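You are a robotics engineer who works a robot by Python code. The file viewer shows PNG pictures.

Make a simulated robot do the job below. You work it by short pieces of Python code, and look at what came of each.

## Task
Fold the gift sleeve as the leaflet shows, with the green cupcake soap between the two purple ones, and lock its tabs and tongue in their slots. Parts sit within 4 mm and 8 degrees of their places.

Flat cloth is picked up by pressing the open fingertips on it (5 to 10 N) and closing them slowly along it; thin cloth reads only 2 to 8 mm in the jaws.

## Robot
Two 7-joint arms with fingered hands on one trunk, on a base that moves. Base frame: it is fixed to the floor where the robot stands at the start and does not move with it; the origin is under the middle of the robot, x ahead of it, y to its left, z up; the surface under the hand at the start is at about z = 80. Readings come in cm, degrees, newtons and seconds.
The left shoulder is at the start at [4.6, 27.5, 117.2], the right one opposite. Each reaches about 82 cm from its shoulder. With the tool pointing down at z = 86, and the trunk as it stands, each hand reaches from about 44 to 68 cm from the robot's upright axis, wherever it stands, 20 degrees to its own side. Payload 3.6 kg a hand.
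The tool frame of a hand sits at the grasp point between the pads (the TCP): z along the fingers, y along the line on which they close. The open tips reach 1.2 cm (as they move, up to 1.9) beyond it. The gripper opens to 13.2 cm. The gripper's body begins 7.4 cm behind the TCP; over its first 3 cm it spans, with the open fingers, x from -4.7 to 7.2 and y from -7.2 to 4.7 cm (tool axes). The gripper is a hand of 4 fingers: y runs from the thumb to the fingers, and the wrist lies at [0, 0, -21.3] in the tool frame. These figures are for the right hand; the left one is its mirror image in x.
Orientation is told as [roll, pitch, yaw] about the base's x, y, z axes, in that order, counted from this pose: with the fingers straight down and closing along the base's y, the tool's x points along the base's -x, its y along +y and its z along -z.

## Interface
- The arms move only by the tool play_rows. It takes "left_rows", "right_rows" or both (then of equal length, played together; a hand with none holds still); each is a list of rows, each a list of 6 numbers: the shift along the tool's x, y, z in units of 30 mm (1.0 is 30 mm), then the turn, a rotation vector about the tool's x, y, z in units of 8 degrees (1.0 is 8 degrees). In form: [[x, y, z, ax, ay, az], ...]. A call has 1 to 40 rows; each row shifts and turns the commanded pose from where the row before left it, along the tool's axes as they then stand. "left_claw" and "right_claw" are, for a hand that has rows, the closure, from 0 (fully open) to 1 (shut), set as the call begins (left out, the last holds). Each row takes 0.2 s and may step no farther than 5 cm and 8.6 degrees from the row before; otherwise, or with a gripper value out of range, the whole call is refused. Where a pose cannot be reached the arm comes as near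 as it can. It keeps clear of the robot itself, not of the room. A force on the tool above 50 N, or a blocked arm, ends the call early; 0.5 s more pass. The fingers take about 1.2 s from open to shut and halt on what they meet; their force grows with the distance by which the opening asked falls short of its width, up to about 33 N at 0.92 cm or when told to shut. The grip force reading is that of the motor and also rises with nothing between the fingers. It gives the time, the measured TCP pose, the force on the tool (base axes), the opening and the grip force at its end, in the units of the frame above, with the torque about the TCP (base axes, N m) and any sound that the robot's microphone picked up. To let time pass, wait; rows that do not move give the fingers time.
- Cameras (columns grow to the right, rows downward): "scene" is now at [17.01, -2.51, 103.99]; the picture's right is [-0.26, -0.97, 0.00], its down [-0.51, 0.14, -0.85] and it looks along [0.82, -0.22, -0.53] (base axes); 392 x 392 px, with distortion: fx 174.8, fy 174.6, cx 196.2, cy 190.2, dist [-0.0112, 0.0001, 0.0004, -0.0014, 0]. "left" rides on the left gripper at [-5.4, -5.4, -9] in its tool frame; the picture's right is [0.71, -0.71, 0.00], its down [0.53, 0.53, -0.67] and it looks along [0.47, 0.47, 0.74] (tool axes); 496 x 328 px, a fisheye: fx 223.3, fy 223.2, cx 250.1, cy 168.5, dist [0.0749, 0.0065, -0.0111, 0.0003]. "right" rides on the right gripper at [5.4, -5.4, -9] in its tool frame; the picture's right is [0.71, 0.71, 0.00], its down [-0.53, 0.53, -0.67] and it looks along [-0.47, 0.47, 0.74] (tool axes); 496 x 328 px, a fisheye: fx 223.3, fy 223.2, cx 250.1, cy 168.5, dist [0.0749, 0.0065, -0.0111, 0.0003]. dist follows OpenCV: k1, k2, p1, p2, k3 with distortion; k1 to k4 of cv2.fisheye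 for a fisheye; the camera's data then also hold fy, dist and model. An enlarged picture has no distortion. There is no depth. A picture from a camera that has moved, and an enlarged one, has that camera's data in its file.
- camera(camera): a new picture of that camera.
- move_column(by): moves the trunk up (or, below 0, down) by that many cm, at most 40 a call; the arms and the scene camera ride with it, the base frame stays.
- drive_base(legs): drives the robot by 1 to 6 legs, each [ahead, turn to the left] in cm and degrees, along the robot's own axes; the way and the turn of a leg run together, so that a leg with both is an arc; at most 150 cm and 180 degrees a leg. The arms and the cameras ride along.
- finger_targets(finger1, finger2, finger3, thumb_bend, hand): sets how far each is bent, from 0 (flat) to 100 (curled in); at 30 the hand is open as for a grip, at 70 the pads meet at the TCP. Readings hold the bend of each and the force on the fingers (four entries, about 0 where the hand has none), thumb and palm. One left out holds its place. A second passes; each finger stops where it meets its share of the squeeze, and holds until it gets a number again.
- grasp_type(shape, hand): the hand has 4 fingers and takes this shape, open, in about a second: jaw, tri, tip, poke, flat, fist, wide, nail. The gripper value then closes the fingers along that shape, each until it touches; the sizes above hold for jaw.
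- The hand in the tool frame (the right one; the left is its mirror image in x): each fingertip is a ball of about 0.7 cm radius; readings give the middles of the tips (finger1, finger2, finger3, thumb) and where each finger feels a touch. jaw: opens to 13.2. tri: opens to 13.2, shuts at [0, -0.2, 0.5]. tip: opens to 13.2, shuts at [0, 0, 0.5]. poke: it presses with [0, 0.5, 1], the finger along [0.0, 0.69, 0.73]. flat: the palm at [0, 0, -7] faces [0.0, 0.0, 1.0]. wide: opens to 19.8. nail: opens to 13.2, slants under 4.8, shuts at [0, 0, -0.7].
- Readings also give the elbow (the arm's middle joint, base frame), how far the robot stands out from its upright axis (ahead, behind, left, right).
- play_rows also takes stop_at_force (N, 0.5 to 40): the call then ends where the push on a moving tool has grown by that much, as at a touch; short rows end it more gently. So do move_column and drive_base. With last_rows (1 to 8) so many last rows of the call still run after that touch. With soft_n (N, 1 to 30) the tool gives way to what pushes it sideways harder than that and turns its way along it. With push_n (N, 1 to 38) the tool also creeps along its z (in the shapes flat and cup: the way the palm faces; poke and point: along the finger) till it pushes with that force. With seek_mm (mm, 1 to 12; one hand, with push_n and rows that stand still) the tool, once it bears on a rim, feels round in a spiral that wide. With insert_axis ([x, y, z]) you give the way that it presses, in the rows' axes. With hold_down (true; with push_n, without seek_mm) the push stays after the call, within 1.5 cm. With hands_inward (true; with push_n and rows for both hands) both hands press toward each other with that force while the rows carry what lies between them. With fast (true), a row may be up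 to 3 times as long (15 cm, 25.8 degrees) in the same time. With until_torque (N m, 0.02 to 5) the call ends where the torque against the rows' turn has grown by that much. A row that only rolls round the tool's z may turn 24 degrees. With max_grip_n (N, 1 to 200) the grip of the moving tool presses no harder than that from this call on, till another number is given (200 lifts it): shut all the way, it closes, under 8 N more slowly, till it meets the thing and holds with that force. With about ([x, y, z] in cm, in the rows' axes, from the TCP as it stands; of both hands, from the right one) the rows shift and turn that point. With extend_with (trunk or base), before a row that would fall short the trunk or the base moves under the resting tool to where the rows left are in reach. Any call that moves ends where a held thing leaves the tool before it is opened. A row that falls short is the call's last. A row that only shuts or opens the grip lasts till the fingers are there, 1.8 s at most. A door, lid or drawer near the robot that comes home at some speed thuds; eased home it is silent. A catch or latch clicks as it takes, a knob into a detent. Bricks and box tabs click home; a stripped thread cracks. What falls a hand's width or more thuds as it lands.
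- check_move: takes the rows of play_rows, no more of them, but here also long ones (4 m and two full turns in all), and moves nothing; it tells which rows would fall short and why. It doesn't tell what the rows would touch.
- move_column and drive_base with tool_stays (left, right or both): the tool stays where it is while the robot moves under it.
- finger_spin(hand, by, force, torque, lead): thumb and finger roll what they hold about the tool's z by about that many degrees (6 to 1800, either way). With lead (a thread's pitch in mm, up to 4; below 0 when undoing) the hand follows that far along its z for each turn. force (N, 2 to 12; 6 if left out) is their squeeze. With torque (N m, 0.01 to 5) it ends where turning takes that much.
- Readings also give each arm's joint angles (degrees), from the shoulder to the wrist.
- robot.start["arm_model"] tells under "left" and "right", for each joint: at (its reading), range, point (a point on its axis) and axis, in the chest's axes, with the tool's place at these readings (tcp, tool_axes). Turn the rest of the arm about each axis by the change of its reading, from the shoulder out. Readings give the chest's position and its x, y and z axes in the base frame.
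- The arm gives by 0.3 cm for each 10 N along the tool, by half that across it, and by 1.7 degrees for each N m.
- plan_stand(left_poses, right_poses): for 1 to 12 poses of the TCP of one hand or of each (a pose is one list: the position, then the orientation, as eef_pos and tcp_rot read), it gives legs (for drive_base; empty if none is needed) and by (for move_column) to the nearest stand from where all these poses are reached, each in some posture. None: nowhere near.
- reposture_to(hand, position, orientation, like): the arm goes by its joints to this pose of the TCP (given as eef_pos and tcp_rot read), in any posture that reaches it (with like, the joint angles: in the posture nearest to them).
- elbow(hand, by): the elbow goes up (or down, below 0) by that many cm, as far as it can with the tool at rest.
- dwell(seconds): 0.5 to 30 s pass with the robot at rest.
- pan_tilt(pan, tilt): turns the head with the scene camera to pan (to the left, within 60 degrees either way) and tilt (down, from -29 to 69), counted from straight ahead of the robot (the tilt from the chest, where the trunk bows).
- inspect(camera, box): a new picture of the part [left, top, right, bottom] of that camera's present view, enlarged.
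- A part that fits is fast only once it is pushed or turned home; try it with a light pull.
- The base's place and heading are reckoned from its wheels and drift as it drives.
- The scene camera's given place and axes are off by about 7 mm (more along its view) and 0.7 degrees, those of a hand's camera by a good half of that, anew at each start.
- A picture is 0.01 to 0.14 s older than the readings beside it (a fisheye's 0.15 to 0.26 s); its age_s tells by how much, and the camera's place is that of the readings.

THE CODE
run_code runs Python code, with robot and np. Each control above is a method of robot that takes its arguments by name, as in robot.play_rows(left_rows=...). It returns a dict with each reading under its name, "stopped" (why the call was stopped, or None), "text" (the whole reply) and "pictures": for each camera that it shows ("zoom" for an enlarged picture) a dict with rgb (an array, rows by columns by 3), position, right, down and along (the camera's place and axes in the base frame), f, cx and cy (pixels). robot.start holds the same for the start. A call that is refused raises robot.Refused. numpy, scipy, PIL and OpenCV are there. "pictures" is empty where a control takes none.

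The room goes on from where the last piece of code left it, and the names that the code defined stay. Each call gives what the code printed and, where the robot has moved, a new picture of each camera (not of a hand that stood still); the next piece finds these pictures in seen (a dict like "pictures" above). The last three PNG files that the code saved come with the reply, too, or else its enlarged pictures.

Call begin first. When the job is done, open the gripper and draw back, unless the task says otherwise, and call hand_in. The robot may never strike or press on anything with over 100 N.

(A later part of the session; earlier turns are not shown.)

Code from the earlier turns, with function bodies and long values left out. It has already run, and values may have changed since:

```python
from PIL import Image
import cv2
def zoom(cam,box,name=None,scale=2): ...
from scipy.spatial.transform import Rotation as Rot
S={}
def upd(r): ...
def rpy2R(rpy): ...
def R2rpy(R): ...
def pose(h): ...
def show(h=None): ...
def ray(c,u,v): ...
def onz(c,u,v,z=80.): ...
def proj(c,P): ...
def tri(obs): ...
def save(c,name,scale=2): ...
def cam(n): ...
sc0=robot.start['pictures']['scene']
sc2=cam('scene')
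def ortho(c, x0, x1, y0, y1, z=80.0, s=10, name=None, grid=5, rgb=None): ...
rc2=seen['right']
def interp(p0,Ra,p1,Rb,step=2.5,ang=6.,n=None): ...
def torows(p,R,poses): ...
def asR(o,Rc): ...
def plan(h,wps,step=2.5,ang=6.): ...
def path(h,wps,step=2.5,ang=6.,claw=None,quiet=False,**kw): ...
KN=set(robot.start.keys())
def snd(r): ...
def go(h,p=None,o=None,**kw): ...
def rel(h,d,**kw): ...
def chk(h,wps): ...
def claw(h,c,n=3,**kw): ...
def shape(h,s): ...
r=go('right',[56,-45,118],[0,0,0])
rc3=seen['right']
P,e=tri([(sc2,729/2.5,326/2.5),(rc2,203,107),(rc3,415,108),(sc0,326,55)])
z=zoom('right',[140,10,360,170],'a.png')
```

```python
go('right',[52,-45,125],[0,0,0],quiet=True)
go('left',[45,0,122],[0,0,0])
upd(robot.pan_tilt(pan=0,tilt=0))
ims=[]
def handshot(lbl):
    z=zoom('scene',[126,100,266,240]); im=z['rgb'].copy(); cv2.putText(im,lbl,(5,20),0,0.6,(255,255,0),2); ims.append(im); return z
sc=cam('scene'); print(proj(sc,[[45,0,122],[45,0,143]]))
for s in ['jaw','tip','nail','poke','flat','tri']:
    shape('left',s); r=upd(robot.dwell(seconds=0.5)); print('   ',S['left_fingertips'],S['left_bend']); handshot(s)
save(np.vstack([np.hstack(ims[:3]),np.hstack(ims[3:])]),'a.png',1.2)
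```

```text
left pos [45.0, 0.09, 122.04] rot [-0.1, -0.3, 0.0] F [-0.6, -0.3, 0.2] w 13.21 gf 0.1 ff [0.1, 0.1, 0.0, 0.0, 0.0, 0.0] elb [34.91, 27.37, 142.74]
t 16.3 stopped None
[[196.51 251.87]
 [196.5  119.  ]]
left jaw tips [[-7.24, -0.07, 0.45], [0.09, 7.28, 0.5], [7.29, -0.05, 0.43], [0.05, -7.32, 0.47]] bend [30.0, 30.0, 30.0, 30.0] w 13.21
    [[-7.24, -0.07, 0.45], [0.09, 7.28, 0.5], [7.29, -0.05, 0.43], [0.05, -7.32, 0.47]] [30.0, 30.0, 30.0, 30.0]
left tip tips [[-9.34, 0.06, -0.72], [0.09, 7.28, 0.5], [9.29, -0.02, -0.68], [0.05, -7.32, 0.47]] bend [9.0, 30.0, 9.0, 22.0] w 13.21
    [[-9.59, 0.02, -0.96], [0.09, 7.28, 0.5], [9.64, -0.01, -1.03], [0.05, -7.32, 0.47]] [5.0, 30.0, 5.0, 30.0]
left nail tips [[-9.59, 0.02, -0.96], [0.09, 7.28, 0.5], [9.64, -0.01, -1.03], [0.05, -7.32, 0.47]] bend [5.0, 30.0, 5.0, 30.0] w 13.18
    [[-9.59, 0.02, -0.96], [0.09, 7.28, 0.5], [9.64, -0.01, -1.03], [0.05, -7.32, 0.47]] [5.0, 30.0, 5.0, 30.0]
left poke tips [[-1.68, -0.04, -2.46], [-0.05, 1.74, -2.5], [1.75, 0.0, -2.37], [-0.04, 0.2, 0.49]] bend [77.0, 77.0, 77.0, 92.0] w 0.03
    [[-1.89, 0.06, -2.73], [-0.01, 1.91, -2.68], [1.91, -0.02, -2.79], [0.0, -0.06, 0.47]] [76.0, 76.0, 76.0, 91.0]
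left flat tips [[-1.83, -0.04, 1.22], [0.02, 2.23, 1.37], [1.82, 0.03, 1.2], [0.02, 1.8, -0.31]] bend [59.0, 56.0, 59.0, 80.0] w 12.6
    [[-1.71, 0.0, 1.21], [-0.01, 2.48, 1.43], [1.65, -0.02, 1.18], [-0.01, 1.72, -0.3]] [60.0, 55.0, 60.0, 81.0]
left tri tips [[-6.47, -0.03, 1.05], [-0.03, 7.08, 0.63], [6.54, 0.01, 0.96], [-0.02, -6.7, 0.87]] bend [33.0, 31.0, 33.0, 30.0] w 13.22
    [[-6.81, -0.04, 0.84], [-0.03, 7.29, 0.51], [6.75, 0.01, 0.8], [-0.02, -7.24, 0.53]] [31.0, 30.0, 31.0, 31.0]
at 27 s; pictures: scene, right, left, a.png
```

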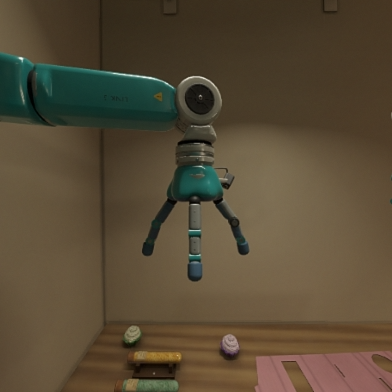

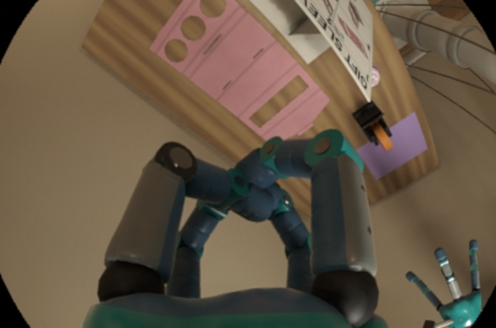

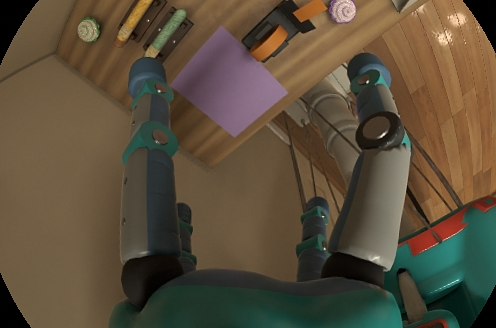

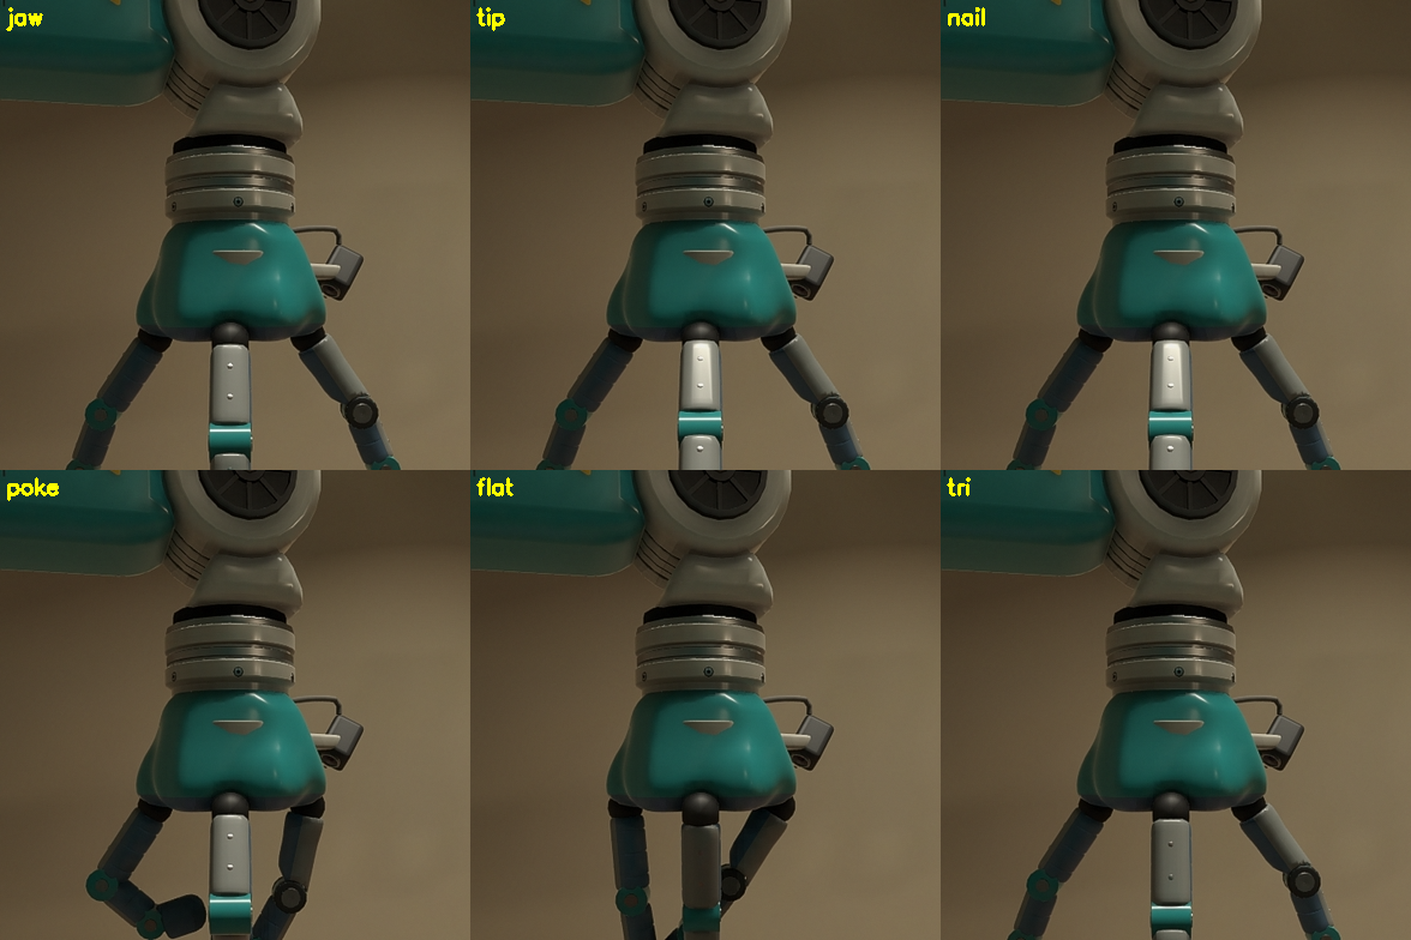

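```python
go('left',[45,0,129],[0,0,0],quiet=True)
ims=[]
def handshot(lbl):
    z=zoom('scene',[136,130,256,250]); im=z['rgb'].copy(); cv2.putText(im,lbl,(5,20),0,0.6,(255,255,0),2); ims.append(im); return z
def ft(h,f1=None,f2=None,f3=None,th=None,quiet=False):
    a={k:v for k,v in dict(finger1=f1,finger2=f2,finger3=f3,thumb_bend=th).items() if v is not None}
    r=upd(robot.finger_targets(hand=h,**a)); snd(r)
    if not quiet: print(h,'tips',S[h+'_fingertips'],'bend',S[h+'_bend'],'ff',S[h+'_finger forces'])
    return r
def wait(s=0.5):
    r=upd(robot.dwell(seconds=s)); snd(r); return r
shape('left','jaw')
for b in [(0,0),(15,15),(45,45),(55,55),(62,62),(70,70),(85,0),(100,0)]:
    ft('left',0,b[0],0,b[1],quiet=True); wait(); print(b,S['left_fingertips'],S['left_bend']); handshot(str(b))
ft('left',0,0,0,100,quiet=True); wait(); print(S['left_fingertips'],S['left_bend']); handshot('th100')
save(np.vstack([np.hstack(ims[:3]),np.hstack(ims[3:6]),np.hstack(ims[6:])]),'a.png',1.0)
ims=[]
shape('left','nail')
for c in [0.5,0.7,0.85,1.0]:
    upd(robot.play_rows(left_rows=[[0]*6]*4,left_claw=c)); print(c,S['left_fingertips'],S['left_bend'],S['left_grip_width']); handshot('nail %g'%c)
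shape('left','tip')
for c in [0.7,1.0]:
    upd(robot.play_rows(left_rows=[[0]*6]*4,left_claw=c)); print(c,S['left_fingertips'],S['left_bend'],S['left_grip_width']); handshot('tip %g'%c)
save(np.vstack([np.hstack(ims[:3]),np.hstack(ims[3:])]),'b.png',1.0)
```

```text
left jaw tips [[-6.81, -0.04, 0.84], [-0.03, 7.29, 0.51], [6.75, 0.01, 0.8], [-0.02, -7.24, 0.53]] bend [31.0, 30.0, 31.0, 31.0] w 13.15
  extra: {'left_mean force': [-0.02, -0.1, -0.09], 'right_mean force': [-0.06, -0.06, 0.16]}
  extra: {'left_mean force': [0.17, 0.2, -0.14], 'right_mean force': [0.11, -0.31, -0.15]}
(0, 0) [[-9.03, 0.0, -0.53], [0.03, 9.78, -1.15], [9.04, 0.03, -0.48], [-0.02, -9.76, -1.18]] [10.0, 0.0, 10.0, 0.0]
  extra: {'left_mean force': [-0.16, 0.27, -0.03], 'right_mean force': [-0.1, 0.08, 0.08]}
  extra: {'left_mean force': [-0.04, -0.05, 0.12], 'right_mean force': [0.09, 0.21, 0.03]}
(15, 15) [[-9.77, -0.07, -1.13], [-0.01, 8.77, -0.3], [9.79, 0.0, -1.05], [-0.05, -8.81, -0.29]] [0.0, 15.0, 0.0, 8.0]
  extra: {'left_mean force': [-0.13, 0.17, 0.06], 'right_mean force': [-0.12, 0.01, 0.05]}
  extra: {'left_mean force': [0.14, -0.24, -0.09], 'right_mean force': [-0.35, -0.04, 0.06]}
(45, 45) [[-9.77, -0.07, -1.13], [0.01, 4.8, 0.51], [9.79, 0.0, -1.05], [0.0, -4.86, 0.53]] [0.0, 45.0, 0.0, 43.0]
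  extra: {'left_mean force': [0.43, 0.06, 0.08], 'right_mean force': [-0.03, 0.02, -0.23]}
  extra: {'left_mean force': [0.16, 0.16, 0.17], 'right_mean force': [-0.08, 0.3, -0.07]}
(55, 55) [[-9.77, -0.07, -1.13], [0.0, 3.18, 0.46], [9.79, 0.0, -1.05], [-0.04, -3.03, 0.49]] [0.0, 54.0, 0.0, 55.0]
  extra: {'left_mean force': [0.05, 0.12, -0.22], 'right_mean force': [0.26, 0.19, -0.3]}
  extra: {'left_mean force': [0.09, 0.05, -0.23], 'right_mean force': [0.0, -0.23, -0.15]}
(62, 62) [[-9.77, -0.07, -1.13], [0.05, 1.97, 0.52], [9.79, 0.0, -1.05], [0.08, -2.04, 0.49]] [0.0, 62.0, 0.0, 62.0]
  extra: {'left_mean force': [-0.2, 0.08, -0.03], 'right_mean force': [0.19, -0.15, 0.09]}
  extra: {'left_mean force': [0.17, -0.06, 0.2], 'right_mean force': [0.22, 0.29, -0.01]}
(70, 70) [[-9.77, -0.07, -1.13], [0.01, 0.67, 0.45], [9.79, 0.0, -1.05], [0.07, -0.65, 0.45]] [0.0, 70.0, 0.0, 70.0]
  extra: {'left_mean force': [-0.08, -0.03, 0.21], 'right_mean force': [0.01, 0.12, 0.02]}
  extra: {'left_mean force': [0.22, 0.48, 0.37], 'right_mean force': [0.06, -0.07, 0.16]}
(85, 0) [[-9.77, -0.07, -1.13], [-0.03, -1.14, -1.52], [9.79, 0.0, -1.05], [-0.05, -9.78, -1.21]] [0.0, 85.0, 0.0, 5.0]
  extra: {'left_mean force': [0.19, -0.02, -0.04], 'right_mean force': [0.07, 0.12, 0.16]}
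  extra: {'left_mean force': [0.07, -0.32, 0.13], 'right_mean force': [0.07, -0.13, 0.1]}
(100, 0) [[-9.77, -0.07, -1.13], [0.01, -1.72, -3.83], [9.79, 0.0, -1.05], [-0.05, -9.78, -1.21]] [0.0, 100.0, 0.0, 4.0]
  extra: {'left_mean force': [0.12, 0.1, 0.08], 'right_mean force': [0.07, -0.09, -0.01]}
  extra: {'left_mean force': [0.14, 0.06, -0.73], 'right_mean force': [-0.15, 0.42, -0.13]}
[[-9.77, -0.07, -1.13], [0.06, 4.43, 0.56], [9.79, 0.0, -1.05], [-0.05, 2.24, -3.13]] [0.0, 47.0, 0.0, 100.0]
left nail tips [[-9.6, 0.0, -1.06], [-0.1, 7.35, 0.55], [9.49, 0.0, -0.81], [0.02, -6.84, 0.66]] bend [5.0, 29.0, 6.0, 32.0] w 12.89
0.5 [[-9.34, -0.04, -0.6], [0.03, 3.89, 0.21], [9.29, -0.04, -0.61], [0.1, -4.0, 0.17]] [8.0, 51.0, 9.0, 45.0] 6.59
0.7 [[-9.25, -0.04, -0.63], [0.04, 2.7, -0.65], [9.48, -0.01, -0.83], [0.02, -2.5, -0.66]] [9.0, 62.0, 6.0, 52.0] 3.94
0.85 [[-9.33, -0.04, -0.56], [0.0, 1.62, -0.84], [8.99, 0.02, -0.47], [0.04, -1.68, -0.58]] [8.0, 70.0, 11.0, 58.0] 1.99
1.0 [[-8.11, 0.0, 0.19], [0.02, 0.42, -0.75], [8.25, 0.03, 0.09], [0.01, -0.24, -0.82]] [20.0, 76.0, 19.0, 87.0] 0.03
left tip tips [[-9.24, 0.0, -0.62], [0.0, 6.71, 0.65], [9.34, 0.09, -0.71], [-0.02, -6.57, 0.78]] bend [9.0, 33.0, 8.0, 31.0] w 12.99
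0.7 [[-9.43, 0.0, -0.71], [-0.04, 2.6, 0.54], [9.4, -0.01, -0.82], [-0.02, -2.65, 0.58]] [7.0, 58.0, 6.0, 59.0] 3.92
1.0 [[-8.36, -0.02, -0.07], [-0.05, 0.6, 0.58], [8.3, 0.04, 0.15], [0.07, 0.05, 0.34]] [19.0, 70.0, 19.0, 70.0] 0.0
at 58 s; pictures: scene, left, a.png, b.png
```

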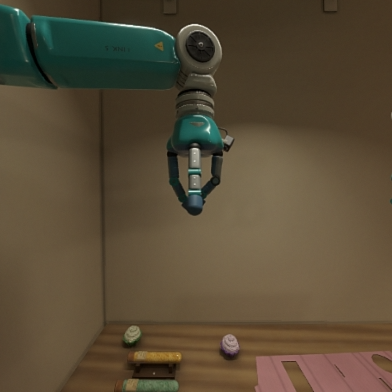

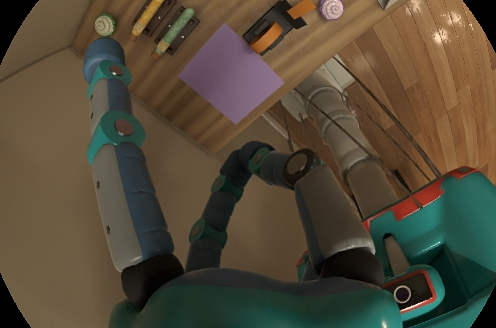

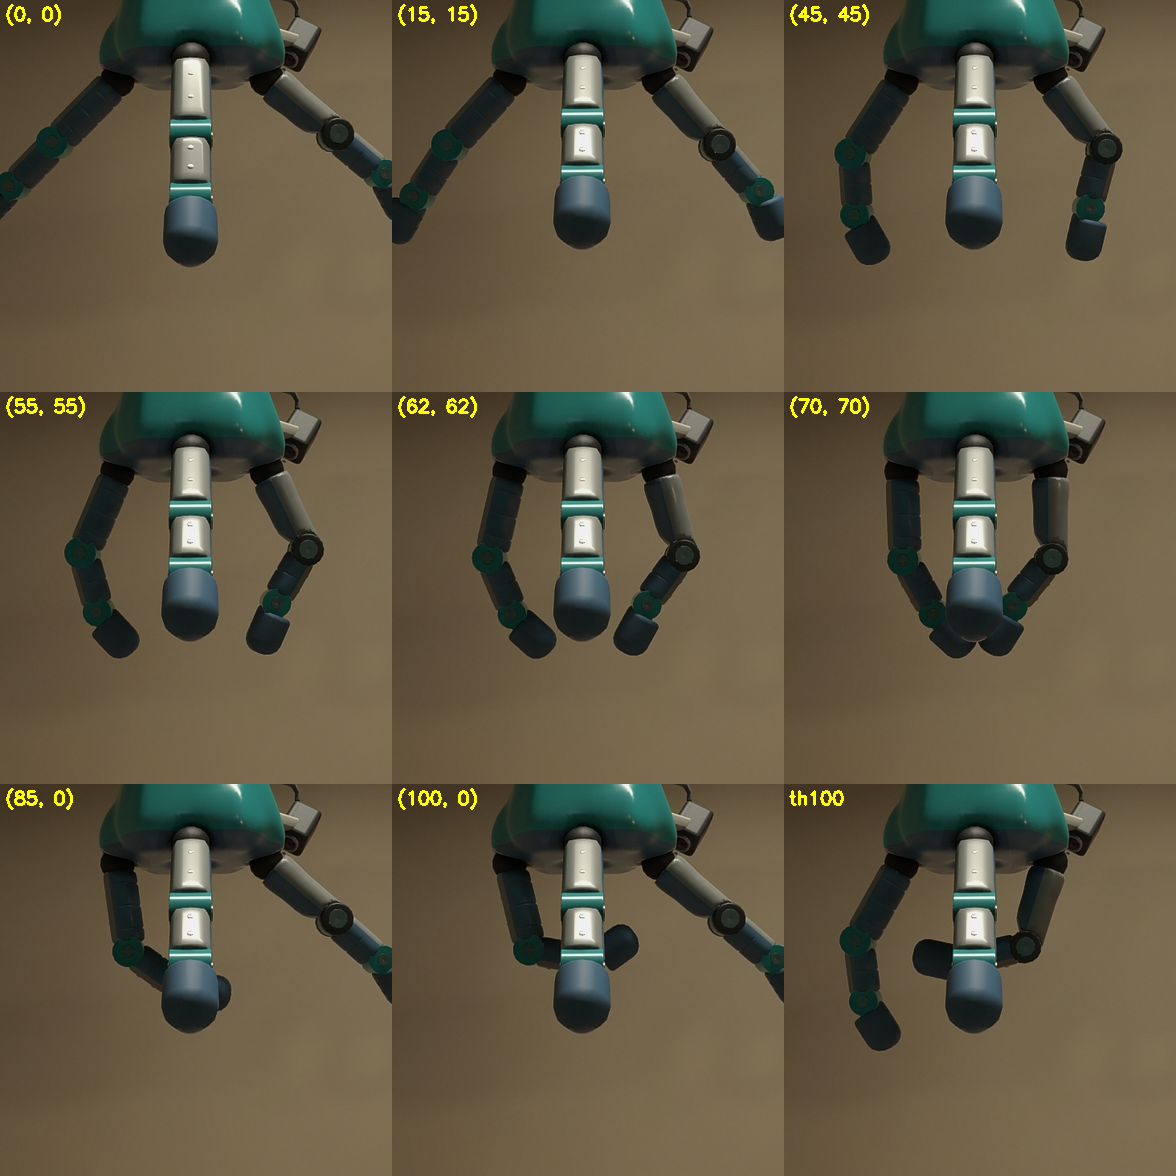

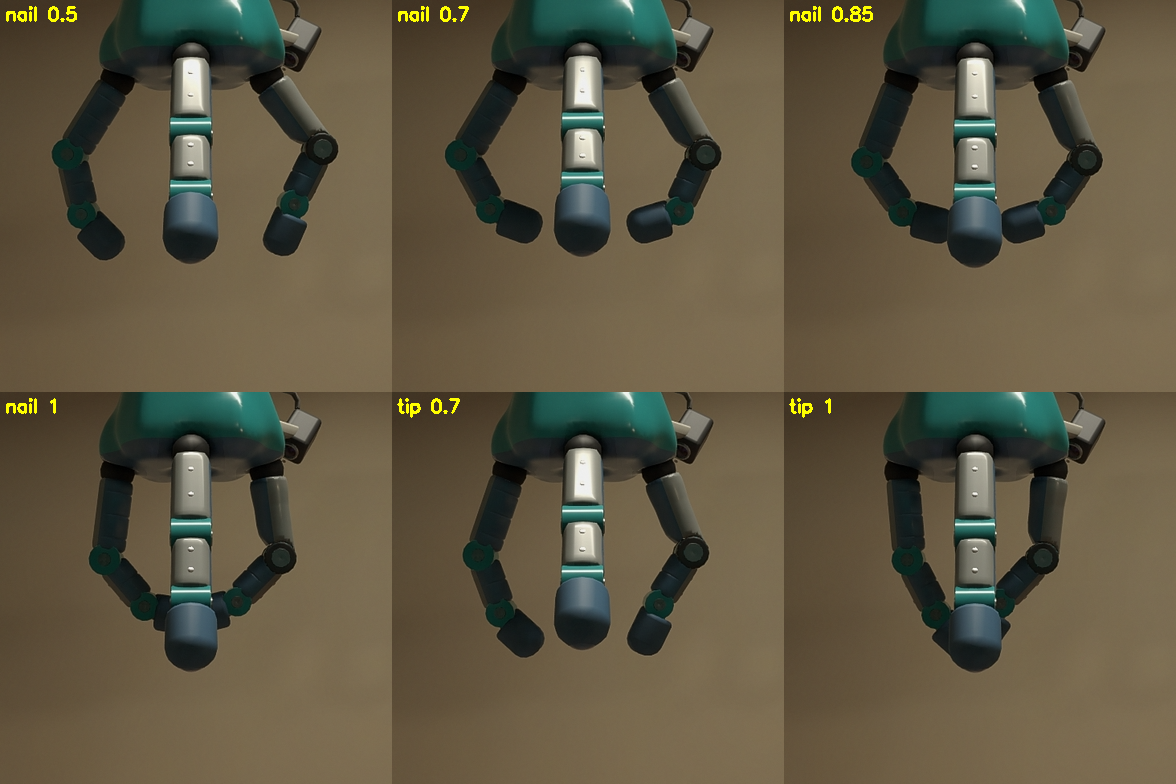

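```python
KN.update(['left_mean force','right_mean force'])
upd(robot.pan_tilt(pan=-15,tilt=45))
shape('left','jaw')
go('left',[40,15,129],[0,0,0],quiet=True)
shape('right','wide')
go('right',[55,-22,115],[0,0,0])
rc5=cam('right')
z=zoom('right',[130,0,400,250],'a.png'); rz5=z
ortho(z,35,85,-35,25,s=16,name='b.png',grid=5)
```

```text
left jaw tips [[-7.31, 0.04, 0.5], [-0.03, 6.59, 0.76], [6.96, -0.01, 0.8], [0.07, -6.82, 0.61]] bend [30.0, 34.0, 30.0, 32.0] w 12.66
  extra: {'the left forearm leant on something, up to 25 N': '', 'stops so far': 1, 'stopped in row 4 (left hand)': 'the arm was blocked (forearm on something outside); the commanded pose is now the measured one'}
right wide tips [[8.77, 0.0, -0.21], [0.09, 8.48, -0.04], [-8.06, 0.01, 0.19], [-0.02, -9.89, -1.4]] bend [16.0, 17.0, 21.0, 9.0] w 17.2
  extra: {'the left forearm leant on something, up to 6 N': '', 'stops so far': 1}
right pos [54.9, -22.05, 115.29] rot [-0.2, -0.2, 0.0] F [-1.0, 0.1, 0.9] w 19.63 gf 0.0 ff [0.0, 0.0, 0.0, 0.0, 0.0, 0.1] elb [32.46, -39.95, 133.68]
t 66.4 stopped None
at 66 s; pictures: scene, right, left, a.png, b.png
```

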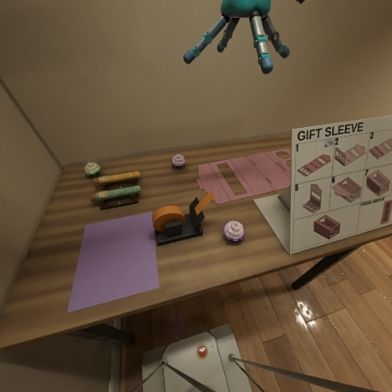

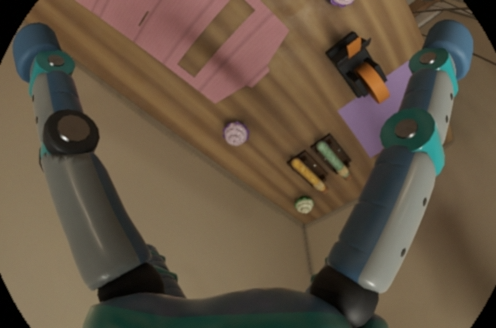

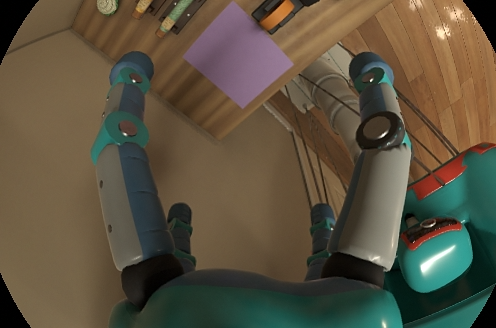

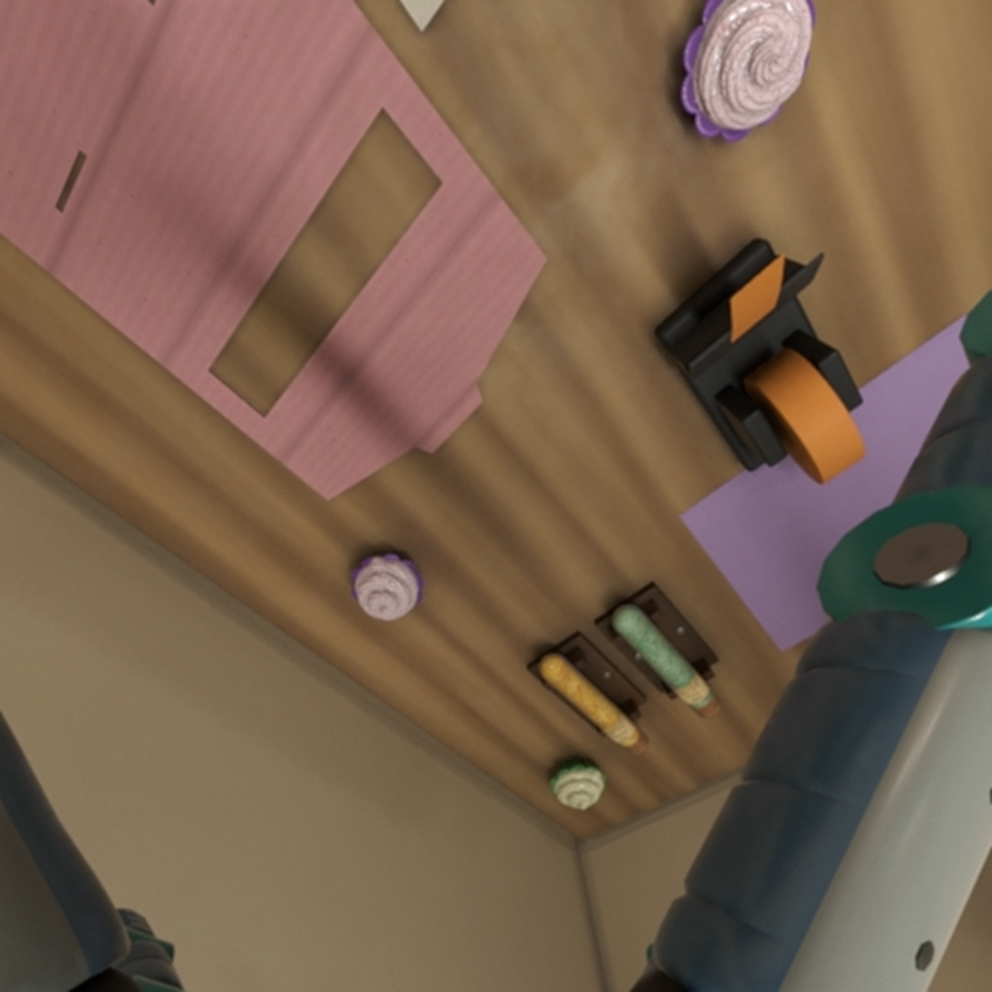

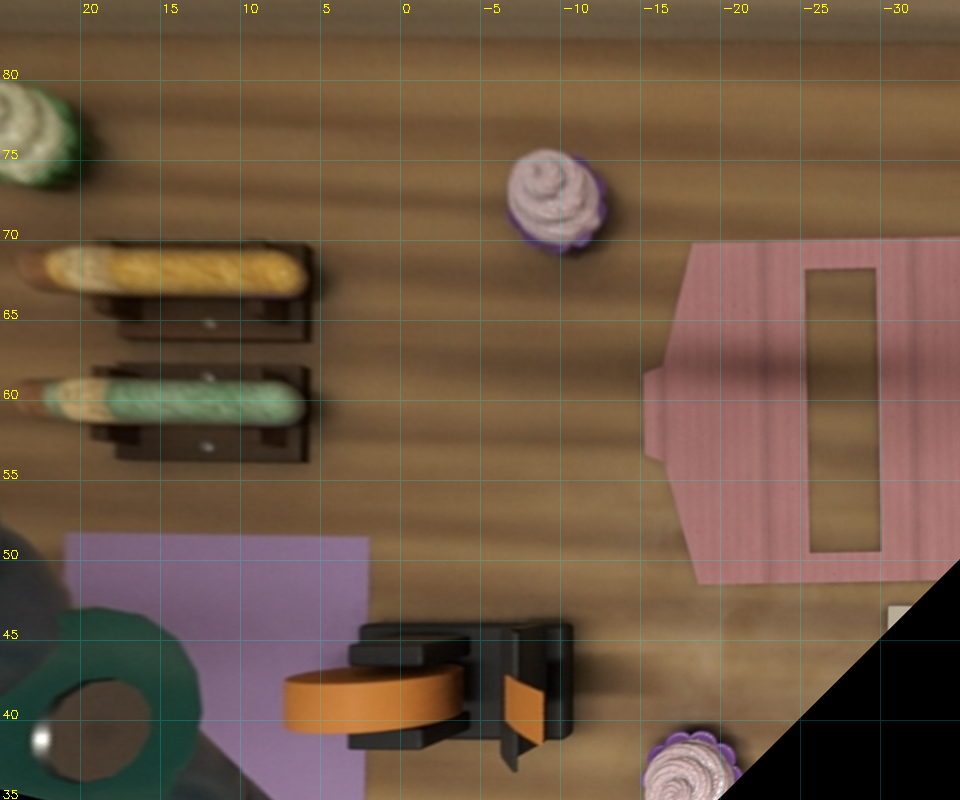

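```python
show('left'); print(S['left_joint angles'],S['stands out'],S['chest position'])
r=go('left',[45,-2,130],[0,0,0],step=1.5)
print(S['left_joint angles'],S['stands out'])
```

```text
left pos [43.21, 5.04, 129.27] rot [0.1, 0.3, 0.0] F [0.2, -0.1, -1.0] w 13.05 gf 0.0 ff [0.0, 0.0, 0.0, 0.0, 0.0, 0.0] elb [34.01, 32.24, 146.52]
t 66.4 stopped None
[99.0, 34.3, -68.7, 89.7, -76.5, 97.1, -12.7] [66.3, 25.0, 38.0, 47.6] [0.09, 0.02, 136.52]
  extra: {'the left forearm leant on something, up to 4 N': '', 'stops so far': 1}
left pos [44.79, -2.17, 129.91] rot [0.2, 0.0, 0.0] F [-0.5, -0.6, 0.3] w 13.05 gf 0.2 ff [0.0, 0.0, 0.0, 0.0, 0.1, 0.1] elb [34.06, 24.24, 147.01]
t 67.8 stopped None
[103.8, 21.0, -69.7, 72.2, -77.5, 97.7, -16.1] [66.3, 25.0, 34.2, 47.6]
at 68 s; pictures: scene, left
```

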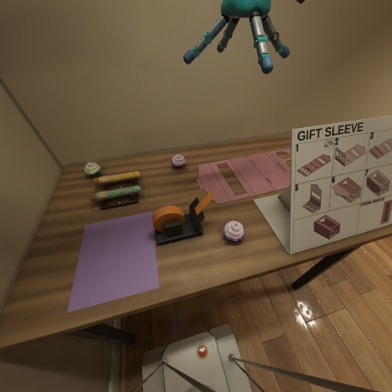

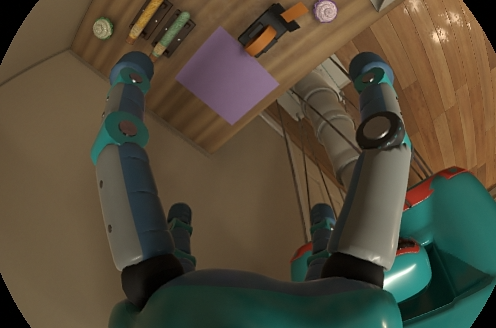

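```python
lc=cam('left')
ortho(lc,-90,70,-110,50,z=0,s=5,name='a.png',grid=10)
upd(robot.pan_tilt(pan=-60,tilt=60))
sc=cam('scene'); ortho(sc,-90,70,-110,50,z=0,s=5,name='b.png',grid=10)
z=zoom('left',[230,30,496,296],'c.png')
```

```text
at 69 s; pictures: scene, a.png, b.png, c.png
```

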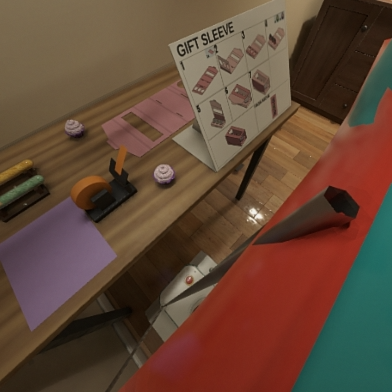

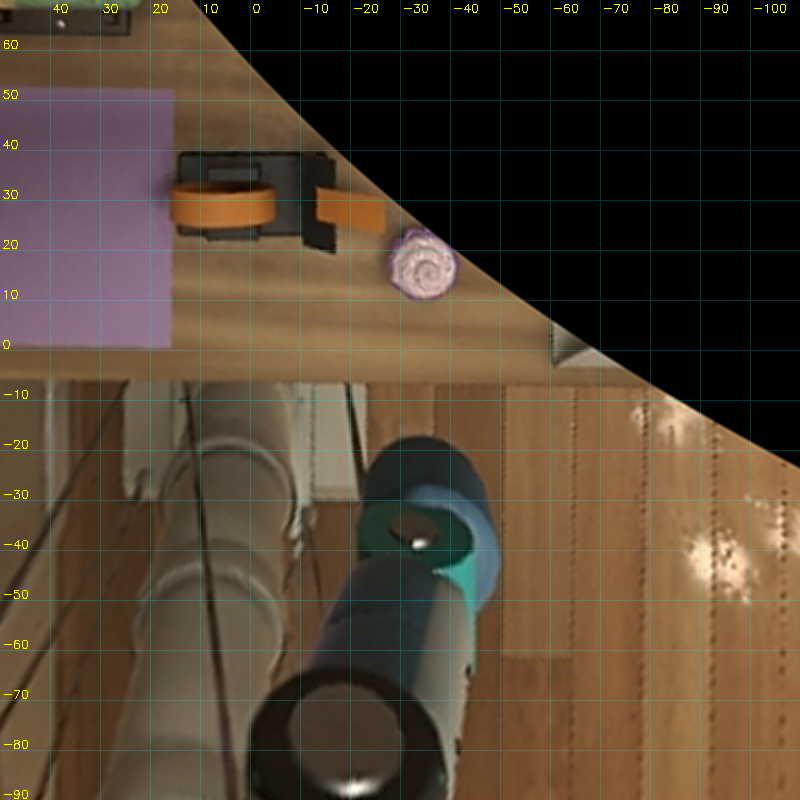

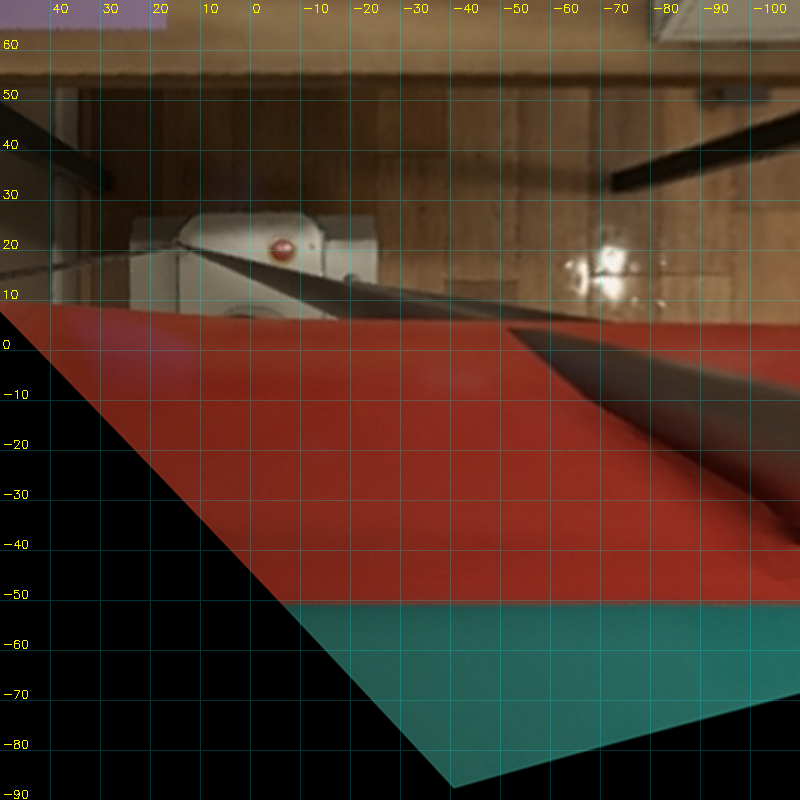

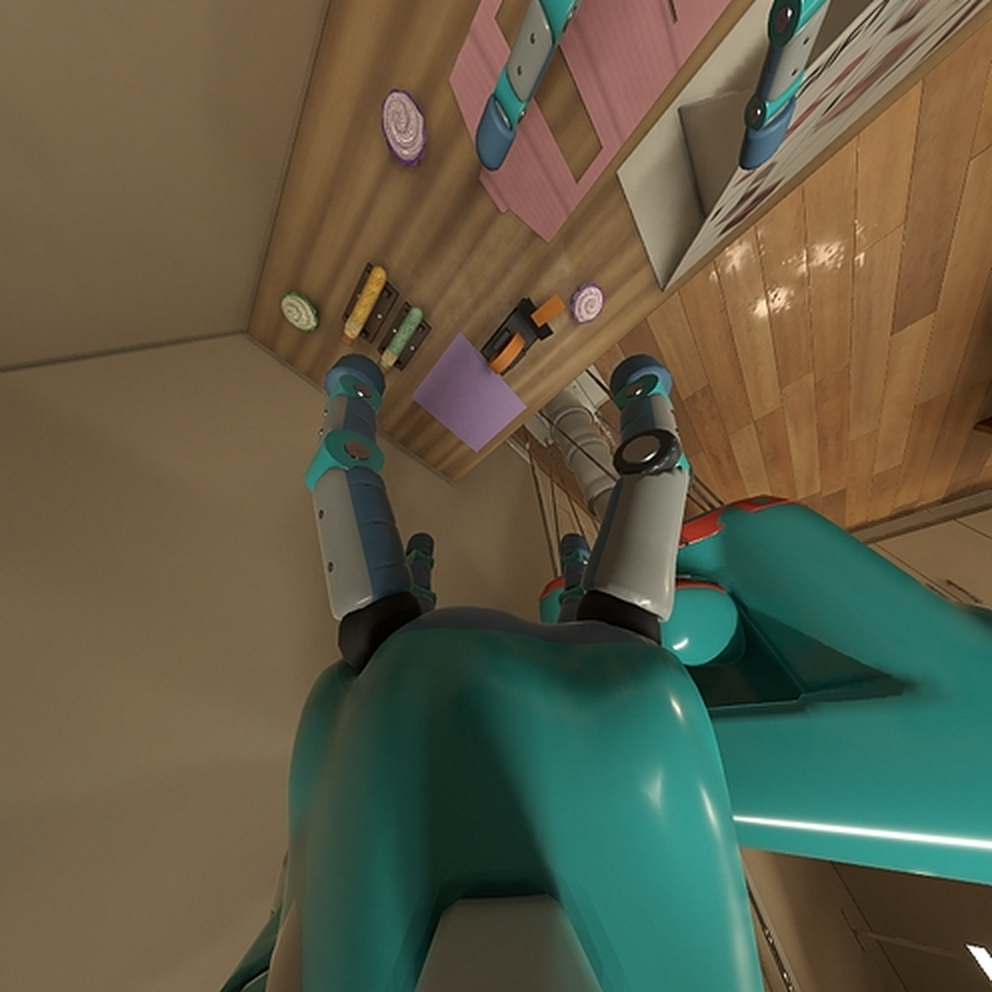

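```python
upd(robot.pan_tilt(pan=0,tilt=45))
shape('right','jaw')
go('right',[48,-26,128],[0,0,0])
r=upd(robot.drive_base(legs=[[-8,0],[0,-60],[21,0],[0,60],[4,0]])); snd(r)
print(S['robot x, y, heading'],S['stands out'],S['chest position']); show()
```

```text
right jaw tips [[7.29, -0.04, 0.52], [0.03, 6.99, 0.8], [-6.99, 0.01, 0.82], [0.0, -7.46, 0.47]] bend [29.0, 30.0, 30.0, 13.0] w 13.21
  extra: {'stops so far': 1}
right pos [48.17, -25.95, 127.76] rot [0.4, 0.1, 0.0] F [0.4, 0.7, -0.2] w 13.2 gf 0.0 ff [0.0, 0.0, 0.0, 0.0, 0.0, 0.0] elb [28.94, -46.67, 142.38]
t 73.3 stopped None
  extra: {'stops so far': 1}
[6.43, -19.51, -1.6] [56.1, 26.0, 34.2, 53.6] [6.61, -19.61, 137.06]
left pos [51.14, -22.81, 129.93] rot [0.1, -0.1, -1.7] F [-0.5, -0.6, 0.2] w 13.05 gf 0.1 ff [0.0, 0.0, 0.0, 0.0, 0.0, 0.1] elb [41.3, 3.86, 147.05]
right pos [53.79, -46.92, 127.91] rot [0.3, 0.1, -1.7] F [-0.4, -0.3, 0.7] w 13.2 gf 0.1 ff [0.0, 0.0, 0.1, 0.0, 0.0, 0.1] elb [34.1, -67.25, 142.12]
t 82.2 stopped None
at 82 s; pictures: scene, right, left
```

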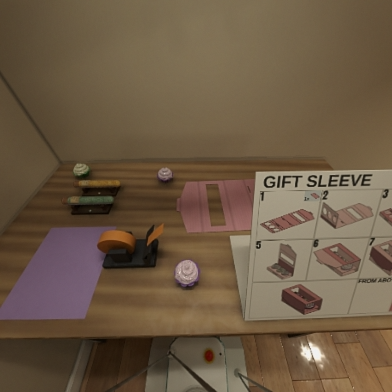

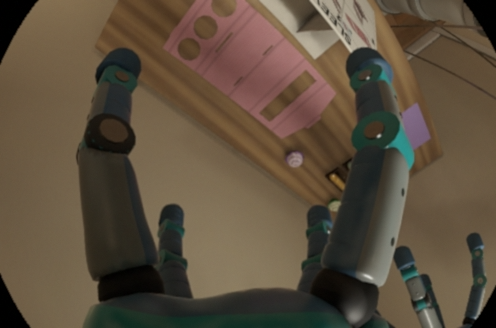

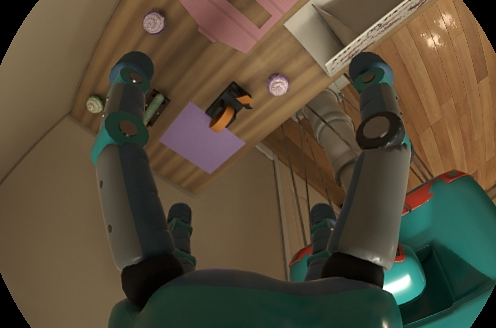

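```python
KN.add('stops so far')
sc6=cam('scene'); lc6=seen['left']; rc6=seen['right']
z=zoom('right',[130,0,400,200]); rz6=z
ortho(z,40,85,-70,0,s=16,name='a.png',grid=5)
z=zoom('scene',[130,140,392,330],'b.png'); sz6=z
lz6=zoom('left',[120,0,440,130],'c.png')
print({k:v for k,v in sz6.items() if k!='rgb'},{k:v for k,v in lz6.items() if k!='rgb'},lz6['rgb'].shape)
```

```text
{'position': array([ 22.77, -20.08, 124.39]), 'right': array([-0.03, -1.  ,  0.  ]), 'down': array([-0.71,  0.02, -0.71]), 'along': array([ 0.71, -0.02, -0.71]), 'f': 255.8, 'cx': 97.3, 'cy': 128.6, 'age_s': 0.018} {'position': array([ 56.43, -28.42, 138.88]), 'right': array([-0.73, -0.69, -0.  ]), 'down': array([-0.51,  0.54,  0.67]), 'along': array([-0.46,  0.49, -0.74]), 'f': 236.9, 'cx': 182.4, 'cy': 407.6, 'age_s': 0.223} (496, 496, 3)
at 82 s; pictures: a.png, b.png, c.png
```

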